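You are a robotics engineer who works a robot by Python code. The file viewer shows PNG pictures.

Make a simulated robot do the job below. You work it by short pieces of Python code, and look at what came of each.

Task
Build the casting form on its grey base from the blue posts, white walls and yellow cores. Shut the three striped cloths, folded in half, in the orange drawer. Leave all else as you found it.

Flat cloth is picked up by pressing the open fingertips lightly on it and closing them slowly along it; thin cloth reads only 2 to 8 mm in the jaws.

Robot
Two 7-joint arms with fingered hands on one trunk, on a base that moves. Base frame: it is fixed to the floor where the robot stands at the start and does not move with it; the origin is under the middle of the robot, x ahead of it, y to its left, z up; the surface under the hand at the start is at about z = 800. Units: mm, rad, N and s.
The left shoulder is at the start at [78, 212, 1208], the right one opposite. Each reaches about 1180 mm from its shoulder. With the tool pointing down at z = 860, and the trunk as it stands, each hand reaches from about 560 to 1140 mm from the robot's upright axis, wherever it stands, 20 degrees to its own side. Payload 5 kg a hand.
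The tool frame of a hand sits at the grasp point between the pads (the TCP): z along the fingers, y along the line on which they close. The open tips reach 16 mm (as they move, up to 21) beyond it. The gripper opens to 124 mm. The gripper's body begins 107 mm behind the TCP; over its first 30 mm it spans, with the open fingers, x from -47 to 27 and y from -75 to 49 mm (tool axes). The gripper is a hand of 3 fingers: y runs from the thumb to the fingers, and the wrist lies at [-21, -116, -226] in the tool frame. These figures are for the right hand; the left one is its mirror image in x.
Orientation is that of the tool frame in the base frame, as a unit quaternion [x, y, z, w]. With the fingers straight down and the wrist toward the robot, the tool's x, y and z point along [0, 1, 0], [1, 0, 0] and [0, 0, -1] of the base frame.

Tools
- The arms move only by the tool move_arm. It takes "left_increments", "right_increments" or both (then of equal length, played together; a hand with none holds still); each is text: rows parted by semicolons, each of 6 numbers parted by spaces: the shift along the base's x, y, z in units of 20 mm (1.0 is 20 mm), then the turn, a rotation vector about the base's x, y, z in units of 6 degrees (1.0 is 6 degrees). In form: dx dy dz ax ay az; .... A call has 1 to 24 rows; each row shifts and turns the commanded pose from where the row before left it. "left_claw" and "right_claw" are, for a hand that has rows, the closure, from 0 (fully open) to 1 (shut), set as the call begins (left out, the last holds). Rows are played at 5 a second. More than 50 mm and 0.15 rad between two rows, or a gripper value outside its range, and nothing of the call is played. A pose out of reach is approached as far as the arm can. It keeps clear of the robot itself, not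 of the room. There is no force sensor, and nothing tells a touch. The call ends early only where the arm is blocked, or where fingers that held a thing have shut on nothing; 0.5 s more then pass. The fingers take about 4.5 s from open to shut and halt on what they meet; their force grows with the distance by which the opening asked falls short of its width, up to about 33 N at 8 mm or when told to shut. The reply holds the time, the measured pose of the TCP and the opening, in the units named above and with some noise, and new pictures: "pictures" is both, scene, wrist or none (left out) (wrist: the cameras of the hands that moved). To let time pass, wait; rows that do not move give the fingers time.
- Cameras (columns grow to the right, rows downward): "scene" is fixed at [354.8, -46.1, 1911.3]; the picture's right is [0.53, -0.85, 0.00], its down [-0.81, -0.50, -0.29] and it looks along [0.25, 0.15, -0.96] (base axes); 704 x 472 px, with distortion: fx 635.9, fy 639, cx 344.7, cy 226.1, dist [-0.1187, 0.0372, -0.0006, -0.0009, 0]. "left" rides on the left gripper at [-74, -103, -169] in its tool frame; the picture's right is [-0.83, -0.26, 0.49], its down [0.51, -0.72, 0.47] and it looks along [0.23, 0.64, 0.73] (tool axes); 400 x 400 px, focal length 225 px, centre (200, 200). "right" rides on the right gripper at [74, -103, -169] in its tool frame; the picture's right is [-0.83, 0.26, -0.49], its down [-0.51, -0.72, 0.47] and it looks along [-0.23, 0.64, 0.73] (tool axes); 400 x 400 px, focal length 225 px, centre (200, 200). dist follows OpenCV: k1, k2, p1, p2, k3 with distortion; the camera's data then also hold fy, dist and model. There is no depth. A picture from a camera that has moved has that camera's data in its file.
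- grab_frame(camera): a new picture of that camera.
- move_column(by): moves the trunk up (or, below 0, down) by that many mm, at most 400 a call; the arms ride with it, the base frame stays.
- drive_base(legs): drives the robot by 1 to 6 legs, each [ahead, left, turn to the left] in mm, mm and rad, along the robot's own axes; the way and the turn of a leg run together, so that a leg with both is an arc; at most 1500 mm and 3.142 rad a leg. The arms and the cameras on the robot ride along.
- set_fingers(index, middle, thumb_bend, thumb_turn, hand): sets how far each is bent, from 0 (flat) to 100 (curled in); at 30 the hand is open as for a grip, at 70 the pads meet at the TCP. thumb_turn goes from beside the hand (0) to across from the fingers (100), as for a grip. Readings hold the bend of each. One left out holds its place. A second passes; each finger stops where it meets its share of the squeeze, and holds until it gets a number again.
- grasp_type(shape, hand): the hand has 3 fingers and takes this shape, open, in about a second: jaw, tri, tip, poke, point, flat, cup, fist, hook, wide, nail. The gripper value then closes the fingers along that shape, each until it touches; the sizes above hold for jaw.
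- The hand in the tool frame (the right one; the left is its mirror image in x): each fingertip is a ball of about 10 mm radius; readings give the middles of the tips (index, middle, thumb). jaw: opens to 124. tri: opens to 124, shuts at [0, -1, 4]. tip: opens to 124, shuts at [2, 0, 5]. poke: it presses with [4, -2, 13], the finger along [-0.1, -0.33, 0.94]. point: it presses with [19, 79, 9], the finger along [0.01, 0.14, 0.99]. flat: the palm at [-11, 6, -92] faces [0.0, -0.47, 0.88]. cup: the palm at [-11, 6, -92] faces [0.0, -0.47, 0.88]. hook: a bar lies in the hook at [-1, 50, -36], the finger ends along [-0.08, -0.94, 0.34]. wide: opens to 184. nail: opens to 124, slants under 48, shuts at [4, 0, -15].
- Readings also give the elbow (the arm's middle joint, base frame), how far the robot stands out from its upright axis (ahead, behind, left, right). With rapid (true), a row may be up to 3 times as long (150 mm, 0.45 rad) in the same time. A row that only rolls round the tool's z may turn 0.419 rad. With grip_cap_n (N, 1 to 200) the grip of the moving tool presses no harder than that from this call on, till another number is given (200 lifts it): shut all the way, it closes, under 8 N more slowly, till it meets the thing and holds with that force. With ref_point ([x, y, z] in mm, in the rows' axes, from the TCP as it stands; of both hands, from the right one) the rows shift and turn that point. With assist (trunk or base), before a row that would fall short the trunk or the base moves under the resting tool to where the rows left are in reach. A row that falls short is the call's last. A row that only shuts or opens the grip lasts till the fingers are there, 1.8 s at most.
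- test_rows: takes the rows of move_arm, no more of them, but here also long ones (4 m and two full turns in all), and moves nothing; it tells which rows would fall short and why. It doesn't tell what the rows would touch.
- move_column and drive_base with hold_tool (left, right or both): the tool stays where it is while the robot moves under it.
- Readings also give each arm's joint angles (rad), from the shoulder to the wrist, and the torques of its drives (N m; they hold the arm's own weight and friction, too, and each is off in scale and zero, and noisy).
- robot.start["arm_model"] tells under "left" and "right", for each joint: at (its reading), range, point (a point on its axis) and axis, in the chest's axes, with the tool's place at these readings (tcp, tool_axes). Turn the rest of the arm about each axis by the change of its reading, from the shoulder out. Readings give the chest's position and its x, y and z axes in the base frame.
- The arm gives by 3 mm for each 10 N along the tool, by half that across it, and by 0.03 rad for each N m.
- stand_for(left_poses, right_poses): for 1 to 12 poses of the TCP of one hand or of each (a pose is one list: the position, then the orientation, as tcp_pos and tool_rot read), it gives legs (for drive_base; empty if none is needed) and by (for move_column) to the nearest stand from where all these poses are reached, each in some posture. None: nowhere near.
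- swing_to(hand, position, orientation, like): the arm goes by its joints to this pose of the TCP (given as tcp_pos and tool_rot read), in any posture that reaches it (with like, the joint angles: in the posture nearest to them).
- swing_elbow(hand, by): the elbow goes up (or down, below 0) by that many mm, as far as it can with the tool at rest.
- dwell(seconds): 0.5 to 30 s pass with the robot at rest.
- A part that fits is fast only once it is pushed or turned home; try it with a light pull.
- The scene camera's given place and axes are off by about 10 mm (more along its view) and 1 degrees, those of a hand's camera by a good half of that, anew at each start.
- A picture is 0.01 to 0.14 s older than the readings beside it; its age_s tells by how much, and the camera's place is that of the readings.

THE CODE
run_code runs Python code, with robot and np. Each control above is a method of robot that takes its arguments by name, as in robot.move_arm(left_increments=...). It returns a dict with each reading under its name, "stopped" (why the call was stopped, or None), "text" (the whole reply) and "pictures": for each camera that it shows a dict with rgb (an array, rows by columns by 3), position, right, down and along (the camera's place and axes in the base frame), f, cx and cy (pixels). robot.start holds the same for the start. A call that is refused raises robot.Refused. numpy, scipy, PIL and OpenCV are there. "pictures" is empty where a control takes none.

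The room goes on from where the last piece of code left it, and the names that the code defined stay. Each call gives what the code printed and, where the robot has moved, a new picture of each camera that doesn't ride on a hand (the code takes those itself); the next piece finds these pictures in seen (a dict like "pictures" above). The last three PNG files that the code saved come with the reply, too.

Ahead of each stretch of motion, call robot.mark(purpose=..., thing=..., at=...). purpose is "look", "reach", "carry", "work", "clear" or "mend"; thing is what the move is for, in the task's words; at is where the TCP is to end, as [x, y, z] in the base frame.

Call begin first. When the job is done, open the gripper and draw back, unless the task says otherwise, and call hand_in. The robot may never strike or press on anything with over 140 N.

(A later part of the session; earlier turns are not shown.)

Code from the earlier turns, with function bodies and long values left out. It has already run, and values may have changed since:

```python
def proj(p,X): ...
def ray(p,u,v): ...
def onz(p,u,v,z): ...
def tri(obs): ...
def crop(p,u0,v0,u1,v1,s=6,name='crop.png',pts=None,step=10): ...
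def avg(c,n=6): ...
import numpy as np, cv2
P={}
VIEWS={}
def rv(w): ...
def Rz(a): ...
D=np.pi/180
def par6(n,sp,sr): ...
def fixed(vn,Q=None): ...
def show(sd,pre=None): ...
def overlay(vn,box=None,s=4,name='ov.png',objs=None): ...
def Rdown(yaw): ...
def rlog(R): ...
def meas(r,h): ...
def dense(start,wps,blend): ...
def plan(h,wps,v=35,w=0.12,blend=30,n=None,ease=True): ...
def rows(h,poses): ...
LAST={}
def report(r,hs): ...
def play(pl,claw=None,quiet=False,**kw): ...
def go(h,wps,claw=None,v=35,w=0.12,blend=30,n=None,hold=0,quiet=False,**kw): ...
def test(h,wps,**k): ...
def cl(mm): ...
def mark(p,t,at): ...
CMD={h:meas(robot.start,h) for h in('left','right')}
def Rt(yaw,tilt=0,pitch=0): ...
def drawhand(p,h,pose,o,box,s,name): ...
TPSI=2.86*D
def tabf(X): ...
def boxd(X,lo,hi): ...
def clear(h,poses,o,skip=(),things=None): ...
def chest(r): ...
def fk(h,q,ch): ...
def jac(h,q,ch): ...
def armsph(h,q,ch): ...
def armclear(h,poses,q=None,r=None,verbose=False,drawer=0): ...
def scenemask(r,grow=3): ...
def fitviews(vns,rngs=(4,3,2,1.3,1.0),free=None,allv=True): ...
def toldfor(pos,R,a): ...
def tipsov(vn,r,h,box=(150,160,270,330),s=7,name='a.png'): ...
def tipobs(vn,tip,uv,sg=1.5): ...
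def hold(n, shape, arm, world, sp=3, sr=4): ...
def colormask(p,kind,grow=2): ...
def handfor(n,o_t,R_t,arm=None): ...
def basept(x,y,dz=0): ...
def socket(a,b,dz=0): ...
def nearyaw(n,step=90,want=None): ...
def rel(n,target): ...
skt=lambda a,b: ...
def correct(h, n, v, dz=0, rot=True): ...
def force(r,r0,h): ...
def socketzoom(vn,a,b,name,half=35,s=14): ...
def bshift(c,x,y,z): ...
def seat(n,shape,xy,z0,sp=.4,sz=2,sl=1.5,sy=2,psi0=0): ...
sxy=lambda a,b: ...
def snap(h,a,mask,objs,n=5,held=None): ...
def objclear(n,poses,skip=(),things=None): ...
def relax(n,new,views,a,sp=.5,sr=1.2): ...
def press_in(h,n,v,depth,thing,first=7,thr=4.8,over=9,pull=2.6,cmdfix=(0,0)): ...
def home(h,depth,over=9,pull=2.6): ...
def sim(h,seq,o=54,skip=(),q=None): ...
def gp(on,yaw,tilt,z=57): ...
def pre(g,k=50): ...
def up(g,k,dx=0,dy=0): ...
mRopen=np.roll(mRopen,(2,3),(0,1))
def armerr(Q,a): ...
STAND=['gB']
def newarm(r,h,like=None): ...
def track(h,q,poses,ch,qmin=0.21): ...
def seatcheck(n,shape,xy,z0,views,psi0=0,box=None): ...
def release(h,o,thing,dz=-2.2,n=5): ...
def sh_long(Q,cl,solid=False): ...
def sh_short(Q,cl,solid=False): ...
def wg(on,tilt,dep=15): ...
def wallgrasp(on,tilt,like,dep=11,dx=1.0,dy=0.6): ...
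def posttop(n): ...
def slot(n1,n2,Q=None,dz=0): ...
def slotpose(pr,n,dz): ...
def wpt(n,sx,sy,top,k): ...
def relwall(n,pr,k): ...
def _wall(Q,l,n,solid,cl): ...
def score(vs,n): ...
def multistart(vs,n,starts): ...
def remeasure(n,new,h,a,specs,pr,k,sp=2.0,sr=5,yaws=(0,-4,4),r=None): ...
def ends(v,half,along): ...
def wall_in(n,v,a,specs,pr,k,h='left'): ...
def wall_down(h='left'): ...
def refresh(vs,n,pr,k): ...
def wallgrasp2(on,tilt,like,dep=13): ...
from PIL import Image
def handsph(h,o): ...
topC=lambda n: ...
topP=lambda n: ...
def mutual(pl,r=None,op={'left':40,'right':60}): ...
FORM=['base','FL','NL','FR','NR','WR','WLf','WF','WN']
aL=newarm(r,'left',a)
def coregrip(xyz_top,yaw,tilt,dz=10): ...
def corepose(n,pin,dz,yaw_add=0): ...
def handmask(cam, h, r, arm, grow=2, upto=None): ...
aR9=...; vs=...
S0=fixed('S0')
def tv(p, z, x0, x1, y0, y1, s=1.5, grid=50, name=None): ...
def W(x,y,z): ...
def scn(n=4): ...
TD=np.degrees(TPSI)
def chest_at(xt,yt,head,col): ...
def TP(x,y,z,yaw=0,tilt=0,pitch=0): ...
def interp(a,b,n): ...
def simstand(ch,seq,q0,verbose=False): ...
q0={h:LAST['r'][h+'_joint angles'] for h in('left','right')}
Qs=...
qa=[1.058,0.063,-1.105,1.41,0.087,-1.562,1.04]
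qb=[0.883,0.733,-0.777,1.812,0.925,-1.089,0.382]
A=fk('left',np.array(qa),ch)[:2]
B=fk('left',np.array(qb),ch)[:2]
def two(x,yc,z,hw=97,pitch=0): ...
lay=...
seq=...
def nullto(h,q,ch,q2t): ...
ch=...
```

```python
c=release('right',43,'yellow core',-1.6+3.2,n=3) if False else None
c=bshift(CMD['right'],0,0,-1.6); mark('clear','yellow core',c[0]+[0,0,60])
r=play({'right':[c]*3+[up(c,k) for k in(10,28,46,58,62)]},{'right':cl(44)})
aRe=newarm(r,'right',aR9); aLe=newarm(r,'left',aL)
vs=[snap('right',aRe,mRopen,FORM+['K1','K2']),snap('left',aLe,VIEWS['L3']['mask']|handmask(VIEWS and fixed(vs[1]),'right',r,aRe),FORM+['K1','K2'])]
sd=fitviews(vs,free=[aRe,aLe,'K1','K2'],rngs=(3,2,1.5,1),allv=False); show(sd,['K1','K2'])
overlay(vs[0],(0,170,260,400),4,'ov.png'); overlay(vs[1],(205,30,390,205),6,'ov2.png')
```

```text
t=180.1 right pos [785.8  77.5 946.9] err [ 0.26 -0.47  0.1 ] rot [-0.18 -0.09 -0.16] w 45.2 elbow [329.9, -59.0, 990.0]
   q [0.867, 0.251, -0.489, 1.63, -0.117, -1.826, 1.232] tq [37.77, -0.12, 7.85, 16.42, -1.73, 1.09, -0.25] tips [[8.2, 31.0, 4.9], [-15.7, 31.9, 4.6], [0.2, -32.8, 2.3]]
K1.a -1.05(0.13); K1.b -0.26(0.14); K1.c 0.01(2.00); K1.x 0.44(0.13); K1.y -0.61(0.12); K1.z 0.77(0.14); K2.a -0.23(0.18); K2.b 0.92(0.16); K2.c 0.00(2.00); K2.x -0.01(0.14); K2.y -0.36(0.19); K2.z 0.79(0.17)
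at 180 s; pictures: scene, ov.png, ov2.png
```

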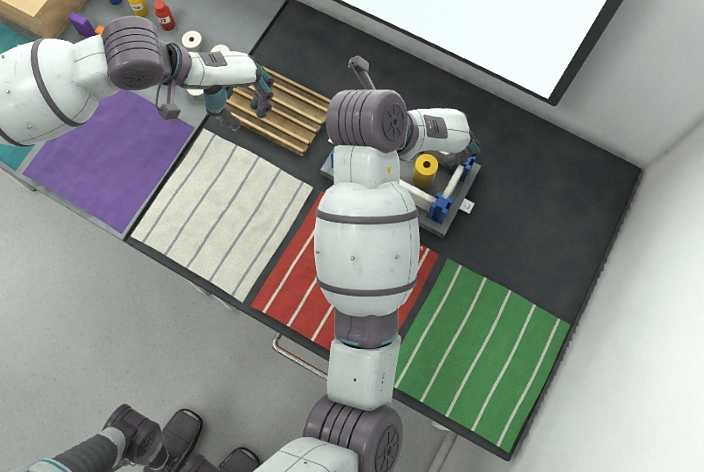

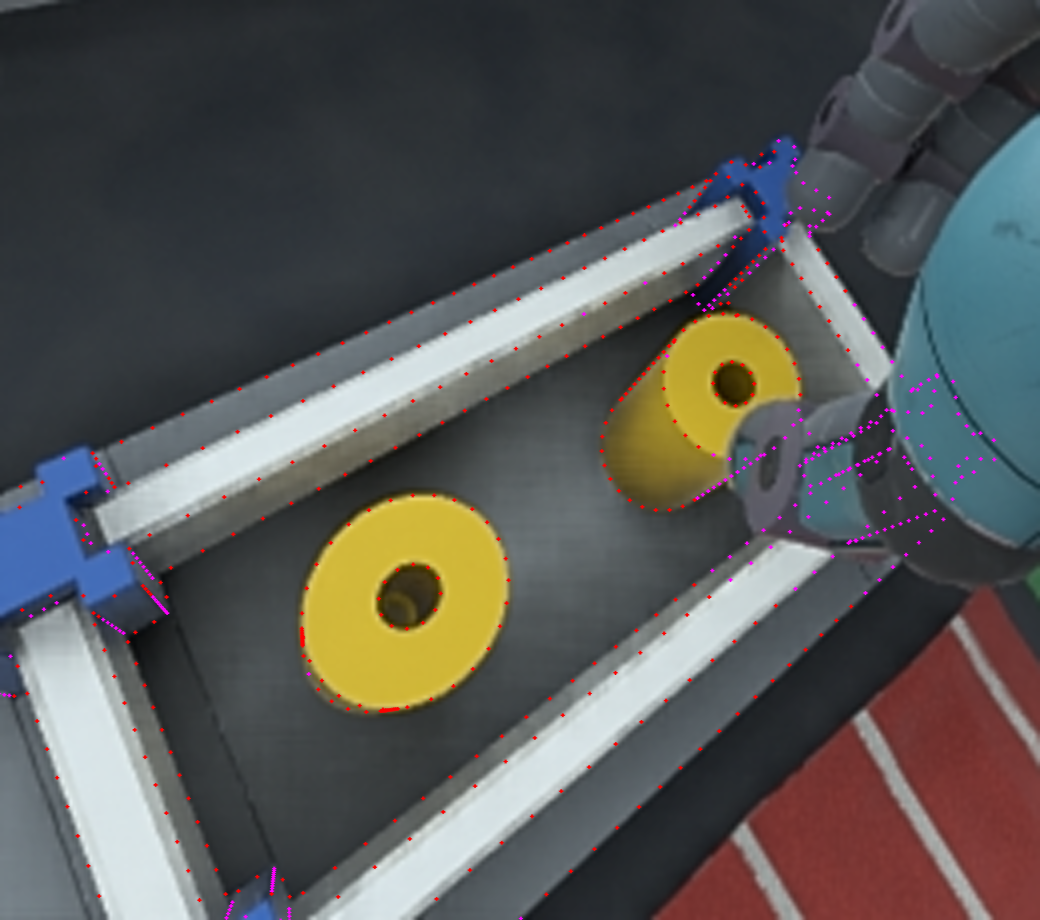

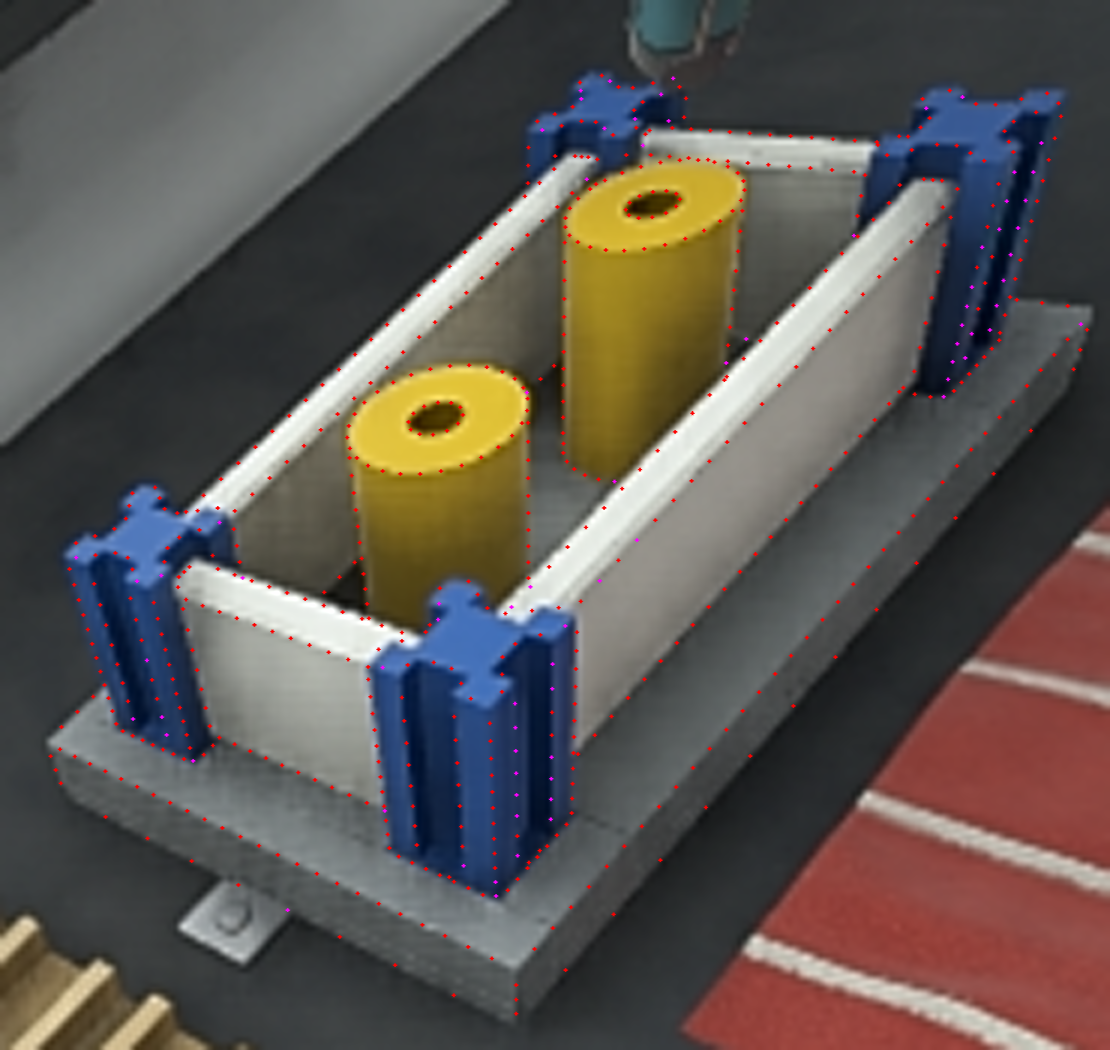

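```python
mark('reach','orange drawer',[515,-25,947])
r=robot.drive_base(legs=[[-270,-72,-0.048]]); LAST['r']=r
for h in('left','right'): CMD[h]=meas(r,h)
print(r['stopped'],r['robot x, y, heading'],r['left_tcp_pos'],r['right_tcp_pos'],r['right_elbow'],r['chest position'],r['stands out'])
Image.fromarray(np.hstack([avg('left',3)['rgb'],avg('right',3)['rgb']]).astype(np.uint8)).resize((1600,800)).save('lr.png')
```

```text
None [-266.2, 189.1, -0.038] [430.3, 287.0, 914.2] [511.0, -25.1, 946.5] [49.0, -139.9, 989.9] [-255.7, 187.9, 1354.3] [840.0, 260.0, 610.0, 400.0]
at 183 s; pictures: scene, lr.png
```

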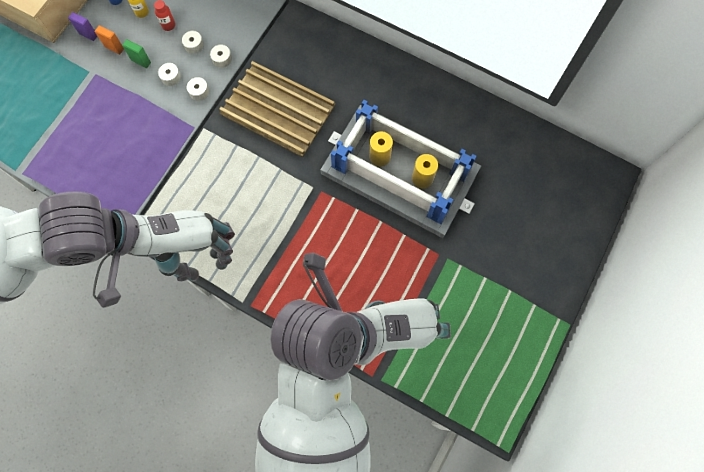

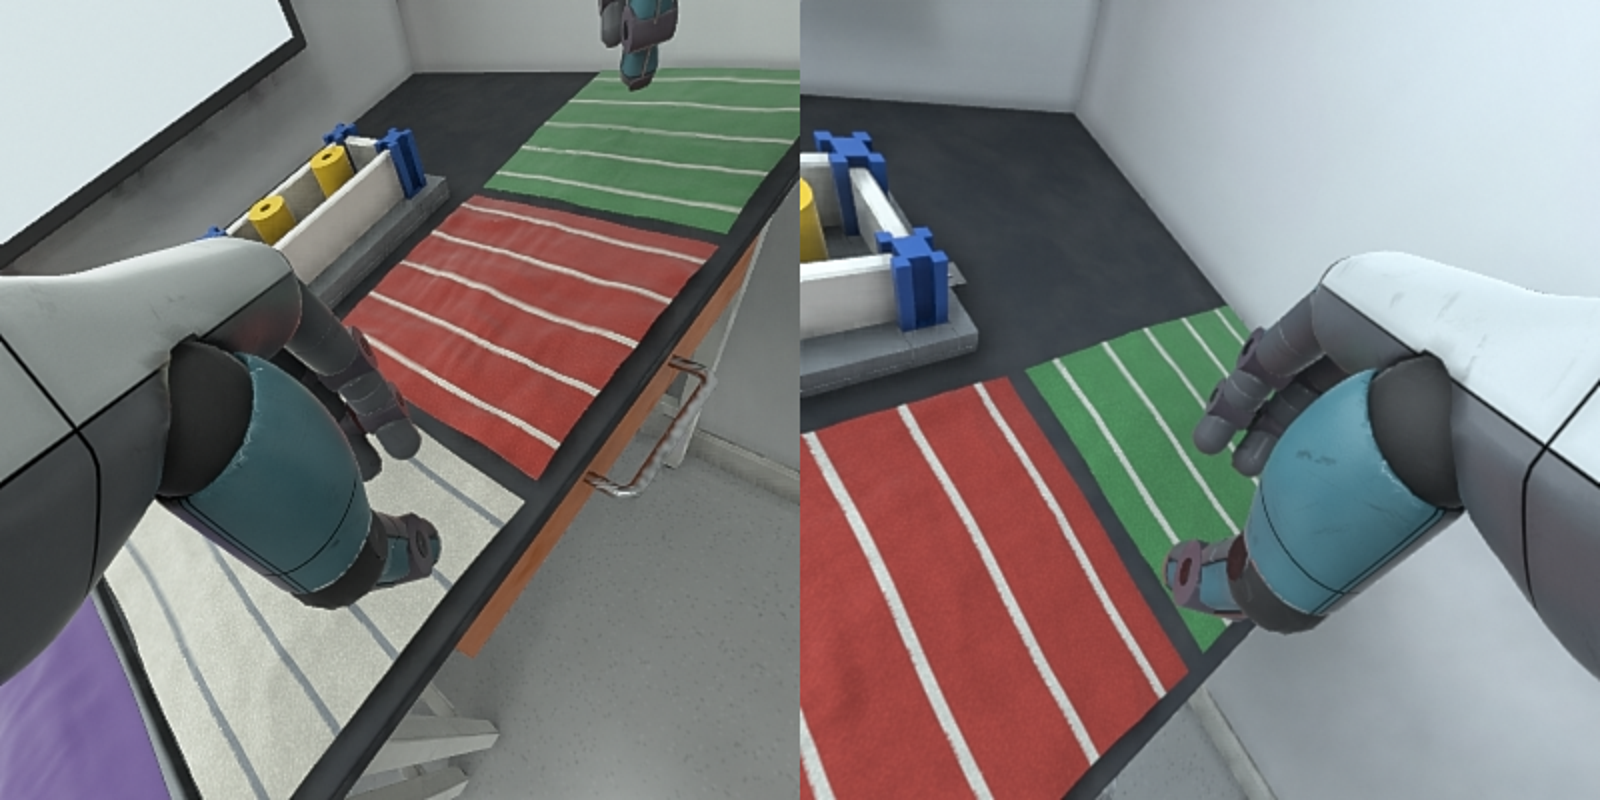

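```python
print({k:round(P['gC.'+k],2) for k in 'xyzabc'})
par6('gD',6,0.7)
for k in 'xyzabc': P['gD.'+k]=P['gC.'+k]
STAND[0]='gD'; r=LAST['r']; FORM2=FORM+['K1','K2']
aR=newarm(r,'right',aRe); aL=newarm(r,'left',aLe)
vR=snap('right',aR,mRopen,FORM2); vL=snap('left',aL,VIEWS['L3']['mask'],FORM2)
sd=fitviews([vR,vL],free=['gD'],rngs=(8,6,4,3,2),allv=False); sd=fitviews([vR,vL],free=['gD',aR,aL],rngs=(2,1.5,1),allv=False); show(sd,['gD',aR,aL])
overlay(vL,(90,40,250,170),6,'ov.png')
pL_=fixed(vL); crop(pL_,220,100,400,340,5,'crop.png')
tv(pL_,801,380,720,-350,500,1.6,50,'tv1.png')
print(armerr(P,aL),armerr(P,aR))
```

```text
{'x': np.float64(0.03), 'y': np.float64(0.09), 'z': np.float64(0.21), 'a': np.float64(0.05), 'b': np.float64(-0.04), 'c': np.float64(0.07)}
aL193.a -0.21(0.18); aL193.b -0.00(0.18); aL193.c 0.04(0.19); aL193.x -0.15(1.12); aL193.y 0.80(1.14); aL193.z -1.31(1.14); aR192.a 0.24(0.18); aR192.b 0.02(0.18); aR192.c -0.04(0.18); aR192.x 0.21(1.11); aR192.y -0.80(1.13); aR192.z 1.33(1.13); gD.a 0.17(0.18); gD.b 0.15(0.18); gD.c 0.02(0.19); gD.x 0.93(1.12); gD.y -0.05(1.15); gD.z 0.30(1.15)
(array([ 0.8 ,  2.66, -2.37]), array([[ 1., -0.,  0.],
       [ 0.,  1., -0.],
       [-0.,  0.,  1.]])) (array([ 1.01, -2.97,  2.24]), array([[ 1.  ,  0.  , -0.  ],
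       [-0.  ,  1.  , -0.01],
       [ 0.  ,  0.01,  1.  ]]))
at 183 s; pictures: ov.png, crop.png, tv1.png
```

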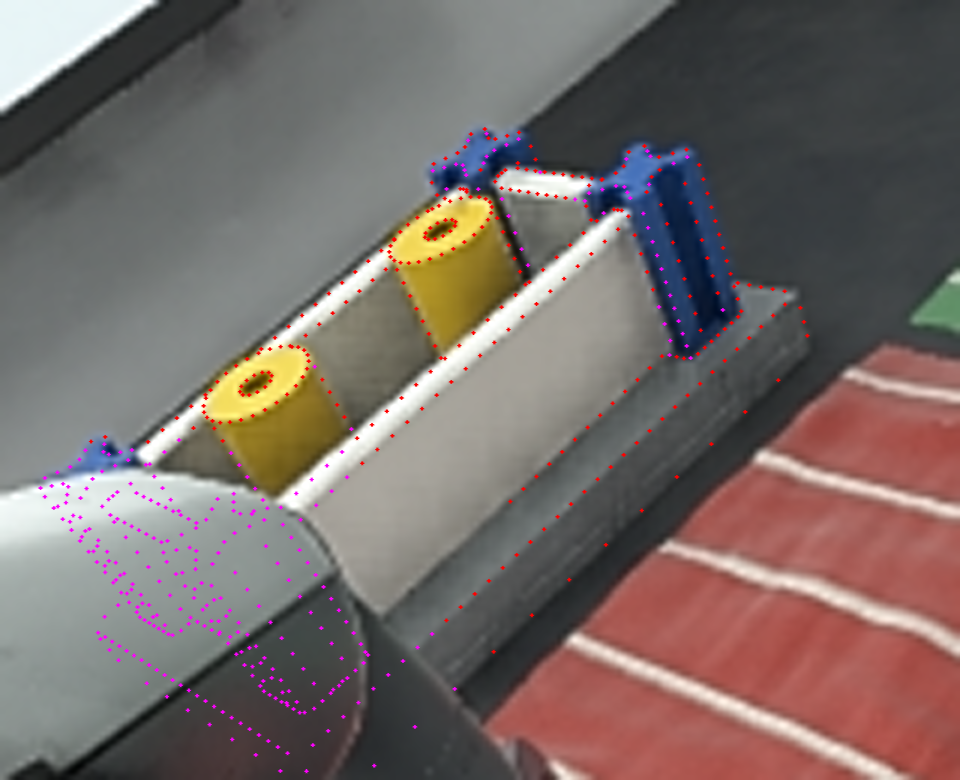

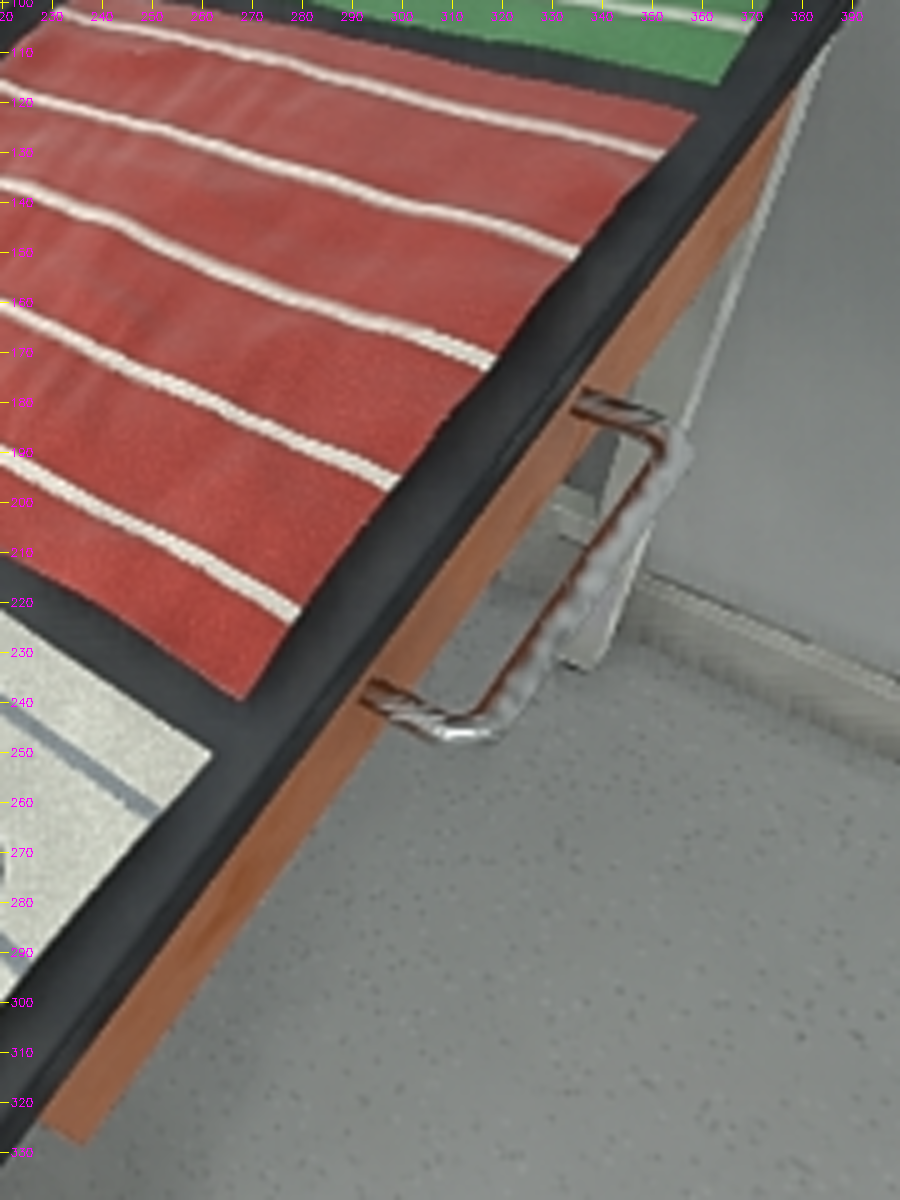

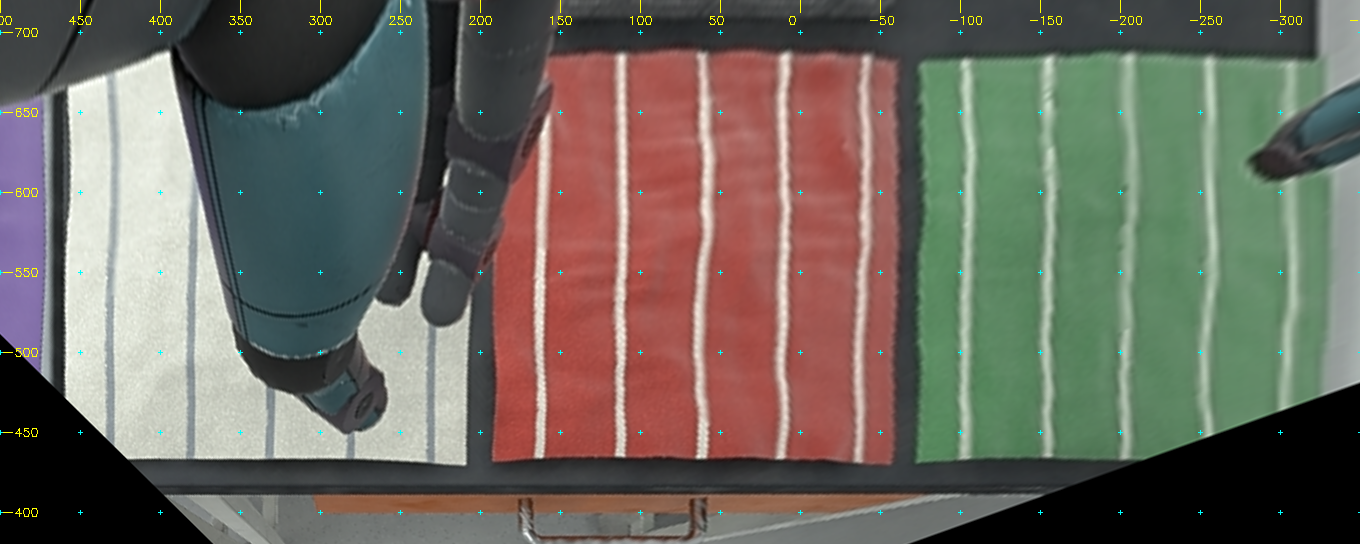

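```python
cs=tabf(S0['position']); clf=tabf(pL_['position']); print(cs,clf)
tv(pL_,801,340,440,20,220,6,10,'a.png'); tv(S0,801,360,440,-40,160,6,10,'b.png')
def onplane(p,uv,axis,val):
    o=tabf(p['position']); d=tabf(onz(p,uv,0))-o; return o+d*(val-o[axis])/d[axis]
import inspect; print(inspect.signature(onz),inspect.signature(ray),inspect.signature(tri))
```

```text
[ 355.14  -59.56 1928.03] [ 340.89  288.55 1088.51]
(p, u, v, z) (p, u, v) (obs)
at 183 s; pictures: a.png, b.png
```

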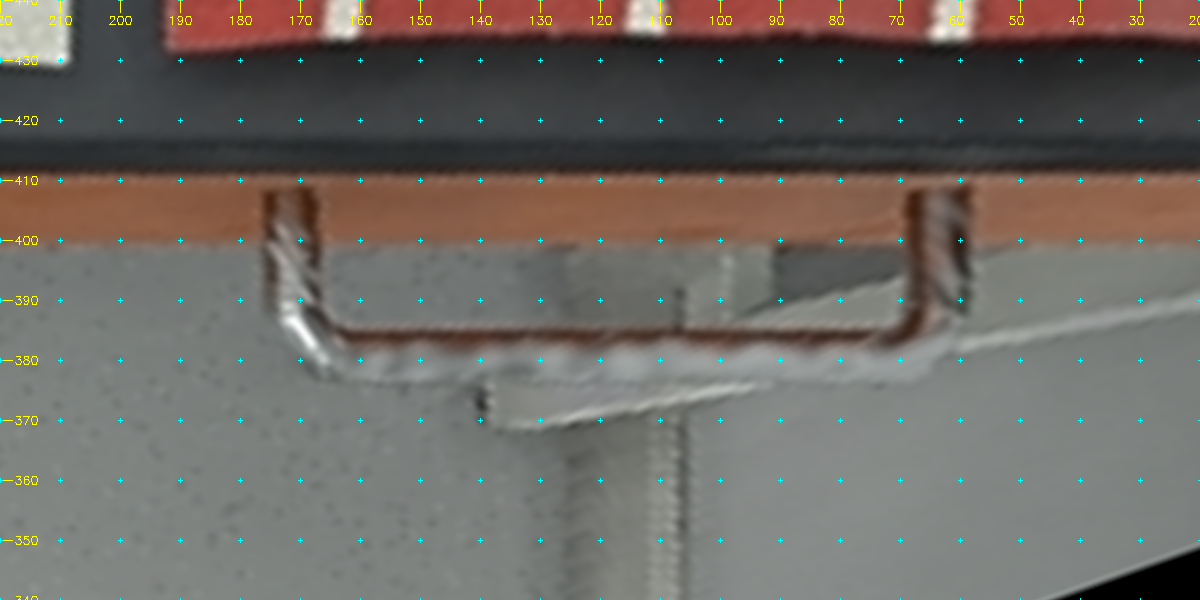

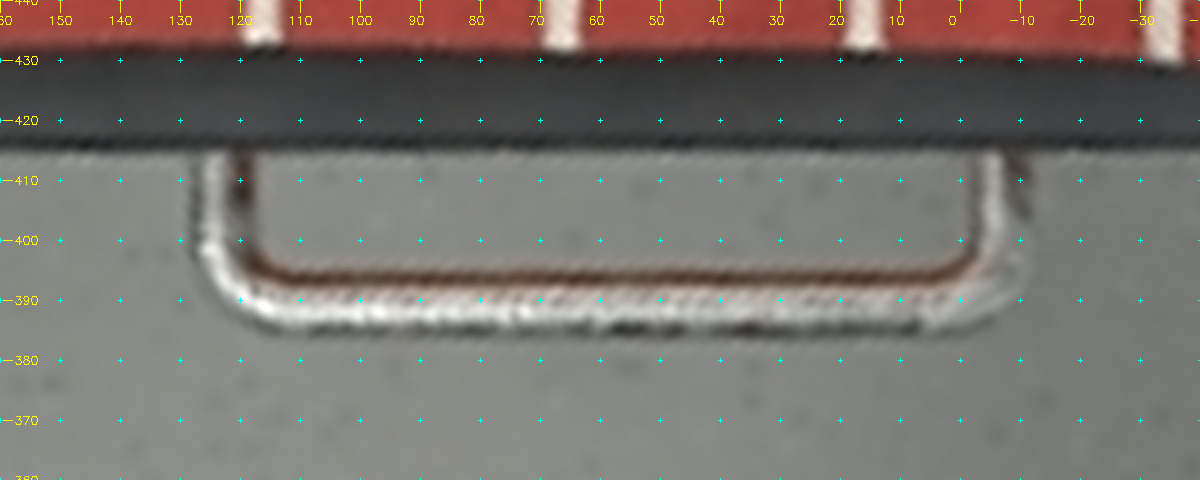

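```python
BAR=np.array([392.7,66.7,715.5])
def hgrip(pitch,tilt=0,out=0,past=5,y=None):
    R=Rdown(TD)@rv(np.array([-pitch*D,0,0]))@rv(np.array([0,-tilt*D,0]))
    b=BAR.copy(); b[0]-=out
    if y is not None: b[1]=y
    return (W(*b)+R[:,2]*past,R)
def rowsfor(h,poses,start=None):
    cur=start or CMD[h]; s=[]
    for p_ in poses:
        s.append(' '.join('%.3f'%x for x in np.r_[(p_[0]-cur[0])/20,rlog(p_[1]@cur[1].T)/(6*D)])); cur=p_
    return '; '.join(s)
for h in('right','left'):
  for pitch,tilt in((48,0),(45,-15 if h=='right' else 15)):
    g=hgrip(pitch,tilt)
    ps=[TP(400,66,900,0,0,20),pre(g,60),g]+[hgrip(pitch,tilt,o) for o in(100,150,200,230,260,290,320)]
    t=robot.test_rows(**{h+'_increments':rowsfor(h,ps)}); print(h,pitch,tilt,t['text'][:600])
```

```text
right 48 0 every row is in reach
right fingertips at the last pose, as now bent (base frame): [[97.0, 80.0, 732.0], [99.0, 56.0, 733.0], [53.0, 69.0, 686.0]]
right 45 -15 every row is in reach
right fingertips at the last pose, as now bent (base frame): [[96.0, 82.0, 732.0], [102.0, 59.0, 729.0], [51.0, 71.0, 687.0]]
left 48 0 left hand would fall short: row 1 (row 1: the arm would meet the other arm; short by 19.0 mm and 0.07 rad; the last pose is in reach with the trunk moved by -50.0 mm; with assist the robot looks for a place from which the rows are in reach)
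left fingertips at the last pose, as now bent (base frame): [[92.0, 63.0, 727.0], [91.0, 86.0, 728.0], [59.0, 69.0, 691.0]]
left 45 15 left hand would fall short: row 1 (row 1: the arm would meet the other arm; short by 19.0 mm and 0.07 rad; another posture of the arm reaches the last pose; with assist the robot looks for a place from which the rows are in reach)
left fingertips at the last pose, as now bent (base frame): [[91.0, 61.0, 728.0], [94.0, 83.0, 724.0], [57.0, 67.0, 692.0]]
at 183 s; pictures: scene
```

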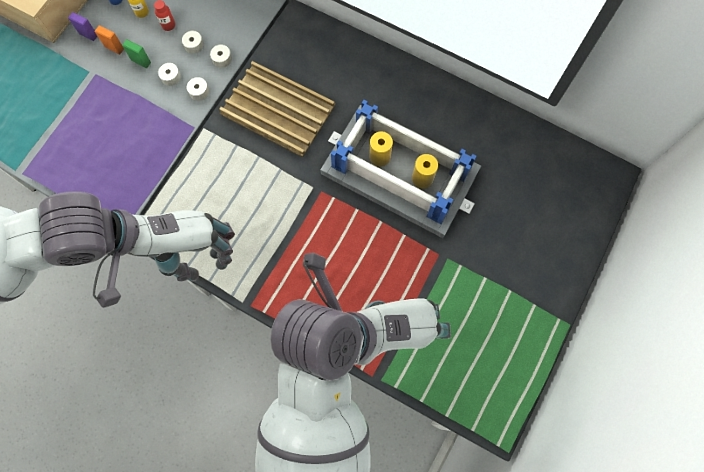

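```python
r=LAST['r']; ch=chest(r); qn=np.array(r['right_joint angles'])
g=hgrip(48,-10,y=62)
mid=(W(325,55,850),Rdown(TD)@rv(np.array([-38*D,0,0]))@rv(np.array([0,8*D,0])))
q1=track('right',qn,interp(CMD['right'],mid,20),ch)[-1][0]; print(q1,tabf(fk('right',q1,ch)[2][3]))
q1=nullto('right',q1,ch,0.22); print(q1,tabf(fk('right',q1,ch)[2][3]))
def furn(h,poses,o,out=0,floor=670):
    S=handsph(h,o); res={}
    for pos,R in poses:
        Y=tabf(pos+S[:,:3]@R.T); xf=428.6-out
        d={'top':boxd(Y,(416,-330,778),(1100,1500,801)),'front':boxd(Y,(xf,-178,658),(xf+18,312,775)),'wall':Y[:,1]+328}
        if out: d.update(sideR=boxd(Y,(xf,-170,660),(800,-150,760)),sideL=boxd(Y,(xf,284,660),(800,304,760)),floor=boxd(Y,(xf,-170,650),(800,304,floor)),bar=boxd(Y,(xf-41,-8,710),(xf,142,721)))
        for k,v in d.items(): res[k]=min(res.get(k,999),(v-S[:,3]).min())
    return {k:round(float(v)) for k,v in res.items() if v<80}
path=[fk('right',qn+(q1-qn)*t,ch) for t in np.linspace(0,1,11)]
for p_ in path: print(tabf(p_[0]).round(),tabf(p_[2][3]).round(),furn('right',[p_[:2]],45))
ps=interp(mid,pre(g,55),5)+interp(pre(g,55),g,3); print(furn('right',ps,28),furn('right',[g],12))
o=track('right',q1,ps+[hgrip(48,-10,k,y=62) for k in range(20,321,20)],ch)
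for q,Pp in o[::3]: print(q,tabf(Pp[3]).round(),tabf(Pp[5]).round())
```

```text
[ 0.29  0.69 -0.75  2.09 -0.61 -0.73  1.32] [-225.92 -299.5   965.81]
[ 0.01  0.22 -0.26  2.09 -0.12 -0.51  0.39] [-327.63 -100.47  885.01]
[509. -51. 946.] [  43. -142.  989.] {}
[502. -34. 916.] [  11. -138.  965.] {}
[491. -19. 890.] [ -22. -134.  943.] {'top': 73}
[477.  -4. 869.] [ -57. -130.  925.] {'top': 51, 'front': 77}
[461.  10. 853.] [ -93. -126.  909.] {'top': 33, 'front': 59}
[443.  23. 841.] [-131. -122.  897.] {'top': 19, 'front': 47}
[423.  33. 834.] [-170. -118.  888.] {'top': 19, 'front': 47}
[401.  42. 832.] [-209. -114.  882.] {'top': 25, 'front': 51}
[377.  48. 833.] [-248. -109.  880.] {'top': 31, 'front': 59}
[352.  53. 840.] [-288. -105.  881.] {'top': 50, 'front': 79}
[325.  55. 850.] [-328. -100.  885.] {'top': 78}
{'top': 5, 'front': 0} {'top': 9, 'front': 6}
[ 0.01  0.21 -0.26  2.02 -0.14 -0.4   0.4 ] [-330.  -96.  884.] [101.   1. 924.]
[ 0.03  0.21 -0.27  1.81 -0.6  -0.12  0.86] [-319.  -96.  883.] [112.  -5. 837.]
[ 0.14  0.28 -0.41  1.62 -1.72 -0.19  2.07] [-269. -127.  884.] [143.  -0. 784.]
[ 0.12  0.32 -0.46  1.64 -1.77 -0.26  2.15] [-284. -145.  890.] [117.   3. 772.]
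[ 0.01  0.37 -0.47  1.73 -1.8  -0.31  2.17] [-334. -162.  902.] [ 57.   3. 772.]
[-0.09  0.43 -0.5   1.81 -1.85 -0.38  2.21] [-377. -183.  921.] [ -3.   3. 772.]
[-0.19  0.48 -0.53  1.87 -1.9  -0.46  2.26] [-416. -204.  944.] [-63.   3. 772.]
[-0.28  0.54 -0.57  1.91 -1.96 -0.55  2.31] [-449. -224.  970.] [-123.    3.  772.]
at 183 s; pictures: none, as the robot has not moved
```

```python
def ikq(h,q,pose,q2=None):
    q=np.array(q,float); q=track(h,q,interp(fk(h,q,ch)[:2],pose,25),ch,qmin=-9)[-1][0]
    return nullto(h,q,ch,q2) if q2 is not None else q
for pitch in(34,38,42,60,68):
  for tilt in(-6,0,6):
    g=hgrip(pitch,tilt,y=62,past=4)
    q=np.array([0.1,0.22,-0.25,1.7,0,(pitch-45)*D*1.0+(-.15 if pitch<50 else .1),0.2]); q=track('right',q,[g]*6,ch,qmin=-9)[-1][0]; q=nullto('right',q,ch,0.22)
    o=track('right',q,[hgrip(pitch,tilt,k,y=62,past=4) for k in range(20,301,20)],ch)
    print(pitch,tilt,furn('right',[g],24),furn('right',[g],10),q,o[-1][0],tabf(o[-1][1][3]).round(),tabf(o[-1][1][5]).round())
```

```text
34 -6 {'top': -4, 'front': -1} {'top': 0, 'front': 4} [ 0.18  0.22 -0.37  1.68 -0.4  -0.36  0.71] [-0.47  0.21 -0.24  2.07 -0.98 -0.16  1.11] [-535.  -77.  972.] [-125.   18.  831.]
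34 0 {'top': -4, 'front': 0} {'top': 0, 'front': 5} [ 0.19  0.22 -0.42  1.69 -0.63 -0.46  0.87] [-0.47  0.21 -0.3   2.07 -1.21 -0.28  1.25] [-533.  -76.  970.] [-127.   41.  834.]
34 6 {'top': -4, 'front': -1} {'top': 0, 'front': 4} [ 0.21  0.22 -0.48  1.68 -0.78 -0.57  0.96] [-0.44  0.24 -0.38  2.07 -1.32 -0.45  1.29] [-523.  -88.  965.] [-128.   64.  835.]
38 -6 {'top': -1, 'front': 1} {'top': 3, 'front': 5} [ 0.17  0.22 -0.38  1.66 -0.61 -0.28  0.91] [-0.47  0.25 -0.27  2.03 -1.67 -0.18  1.8 ] [-532.  -94.  973.] [-133.   18.  816.]
38 0 {'top': -1, 'front': 2} {'top': 3, 'front': 6} [ 0.18  0.22 -0.43  1.66 -0.83 -0.4   1.06] [-0.47  0.23 -0.31  2.04 -1.59 -0.29  1.64] [-532.  -83.  971.] [-135.   41.  819.]
38 6 {'top': -1, 'front': 1} {'top': 3, 'front': 6} [ 0.2   0.22 -0.48  1.66 -0.96 -0.52  1.13] [-0.41  0.32 -0.45  2.03 -1.53 -0.53  1.55] [-510. -123.  965.] [-136.   64.  820.]
42 -6 {'top': 2, 'front': 2} {'top': 6, 'front': 7} [ 0.16  0.22 -0.38  1.63 -0.97 -0.23  1.25] [-0.41  0.4  -0.41  1.99 -1.84 -0.38  2.05] [-506. -160.  974.] [-139.   18.  800.]
42 0 {'top': 3, 'front': 4} {'top': 6, 'front': 8} [ 0.17  0.22 -0.43  1.63 -1.09 -0.36  1.31] [-0.41  0.35 -0.43  2.   -1.76 -0.46  1.88] [-510. -140.  970.] [-142.   41.  803.]
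42 6 {'top': 2, 'front': 3} {'top': 6, 'front': 8} [ 0.19  0.22 -0.49  1.63 -1.17 -0.49  1.33] [-0.36  0.4  -0.54  1.99 -1.66 -0.64  1.72] [-490. -159.  963.] [-142.   64.  803.]
60 -6 {'top': 16, 'front': 6} {'top': 20, 'front': 9} [ 0.18  0.22 -0.43  1.44  0.7   0.46 -0.45] [-0.36  0.37 -0.45  1.79  0.63  0.71 -0.48] [-490. -150.  960.] [-154.   18.  724.]
60 0 {'top': 16, 'front': 7} {'top': 21, 'front': 11} [ 0.19  0.22 -0.48  1.45  0.94  0.53 -0.74] [-0.33  0.4  -0.54  1.79  0.84  0.8  -0.73] [-477. -161.  956.] [-157.   41.  726.]
60 6 {'top': 16, 'front': 6} {'top': 20, 'front': 10} [ 0.2   0.22 -0.54  1.44  1.11  0.63 -0.95] [-0.29  0.41 -0.62  1.78  0.97  0.91 -0.91] [-464. -166.  950.] [-158.   64.  726.]
68 -6 {'top': 20, 'front': 8} {'top': 25, 'front': 10} [ 0.21  0.22 -0.47  1.33  0.57  0.66 -0.32] [-0.32  0.36 -0.47  1.68  0.52  0.89 -0.39] [-474. -145.  949.] [-153.   18.  690.]
68 0 {'top': 21, 'front': 9} {'top': 25, 'front': 12} [ 0.22  0.22 -0.52  1.34  0.76  0.72 -0.55] [-0.29  0.38 -0.55  1.68  0.69  0.96 -0.6 ] [-463. -153.  945.] [-156.   41.  691.]
68 6 {'top': 20, 'front': 9} {'top': 25, 'front': 11} [ 0.24  0.22 -0.59  1.33  0.93  0.81 -0.75] [-0.25  0.39 -0.64  1.68  0.83  1.05 -0.78] [-449. -158.  940.] [-157.   64.  691.]
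at 183 s; pictures: none, as the robot has not moved
```

```python
mid=(W(318,60,872),Rdown(TD)@rv(np.array([-34*D,0,0]))@rv(np.array([0,-2*D,0])))
q1=ikq('right',qn,mid,0.24); print(q1)
path=[fk('right',qn+(q1-qn)*t,ch) for t in np.linspace(0,1,11)]
print(furn('right',[p_[:2] for p_ in path],45))
from scipy.spatial.transform import Rotation as Rot
g=hgrip(45,2,y=64,past=4)
mark('reach','orange drawer',g[0])
r=robot.swing_to(hand='right',position=[float(x) for x in mid[0]],orientation=[float(x) for x in Rot.from_matrix(mid[1]).as_quat()],like=[float(x) for x in q1]); LAST['r']=r; CMD['right']=meas(r,'right')
print(r['stopped'],r['time_s'],tabf(r['right_tcp_pos']),r['right_joint angles'],tabf(r['right_elbow']),r['chest position'])
Image.fromarray(np.hstack([avg('left',3)['rgb'],avg('right',3)['rgb']]).astype(np.uint8)).resize((1600,800)).save('lr.png')
```

```text
[ 0.07  0.24 -0.38  2.16 -0.41 -0.78  0.54]
{'top': 39, 'front': 67}
None 186.0 [318.26  59.49 871.9 ] [0.075, 0.26, -0.394, 2.162, -0.415, -0.785, 0.564] [-301.02 -117.23  885.  ] [-256.4, 187.8, 1354.4]
at 186 s; pictures: scene, lr.png
```

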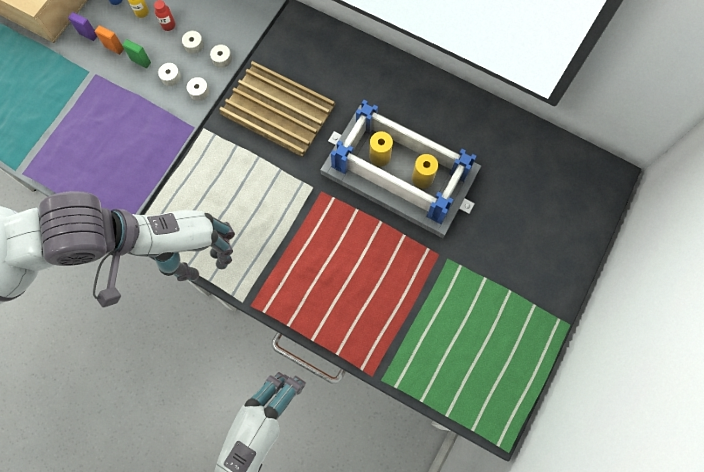

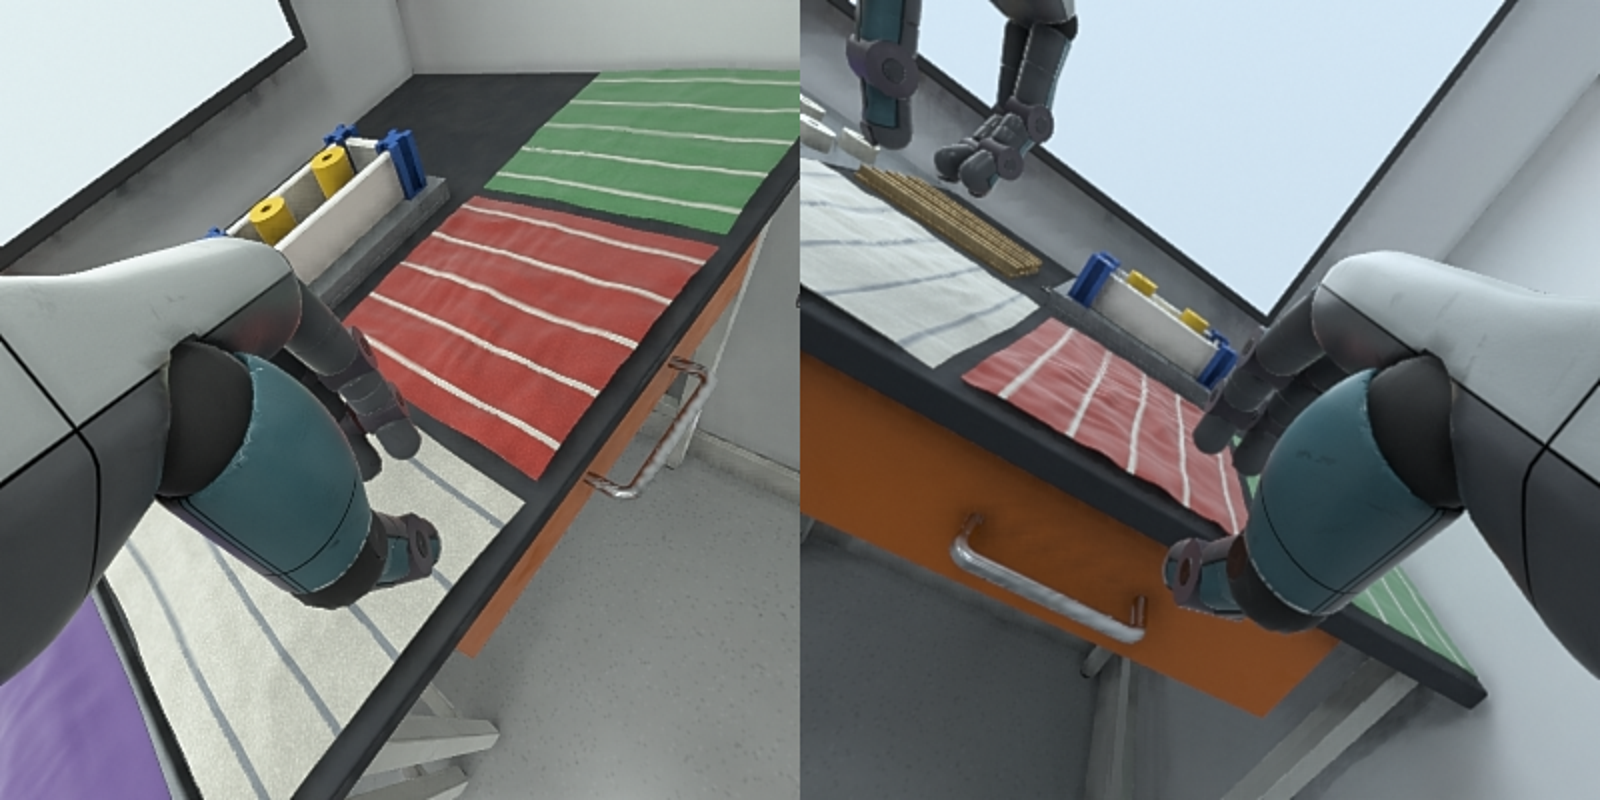

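```python
r=LAST['r']; aR=newarm(r,'right',aR); vR=snap('right',aR,mRopen,FORM2)
sd=fitviews([vR],free=[aR],rngs=(3,2,1.5,1),allv=False); show(sd,[aR]); print(armerr(P,aR))
def draw(p,lines,box=None,s=4,name='ov.png',col=(0,255,255)):
    u0,v0,u1,v1=box or (0,0,p['rgb'].shape[1],p['rgb'].shape[0])
    c=cv2.resize(p['rgb'][v0:v1,u0:u1].astype(np.uint8),None,fx=s,fy=s,interpolation=cv2.INTER_CUBIC)
    for L in lines:
        L=np.array(L,float)
        for a_,b_ in zip(L,L[1:]):
            n=max(2,int(np.linalg.norm(b_-a_)/6)); X=(a_+(b_-a_)*np.linspace(0,1,n)[:,None])@Rz(TPSI).T
            ok=((X-p['position'])@p['along'])>20
            for u,v in proj(p,X[ok]):
                if abs(u)<5000 and abs(v)<5000: cv2.circle(c,(int((u-u0+.5)*s),int((v-v0+.5)*s)),1,col,-1)
    if name: Image.fromarray(c).save(name)
    return c
def drawerlines(out=0):
    xf=428.6-out; xb=392.7-out
    return [[(xf,136.4,715.5),(xb,136.4,715.5),(xb,-3,715.5),(xf,-3,715.5)],[(xf,312,773),(xf,312,658),(xf,-178,658),(xf,-178,773),(xf,312,773)],[(416,460,800.3),(416,-328,800.3),(416,-328,778),(416,460,778)]]
_=draw(fixed(vR),drawerlines(),(0,120,360,400),4,'ov.png')
SC0=scn(6); tv(SC0,801,330,720,-350,500,1.8,50,'tv0.png')
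```

```text
aR196.a -0.04(0.06); aR196.b 0.13(0.10); aR196.c -0.22(0.11); aR196.x 1.25(0.84); aR196.y 1.02(0.83); aR196.z 0.21(0.82)
(array([ 2.05, -1.15,  1.12]), array([[ 1.  ,  0.01,  0.  ],
       [-0.01,  1.  , -0.  ],
       [-0.  ,  0.  ,  1.  ]]))
at 186 s; pictures: ov.png, tv0.png
```

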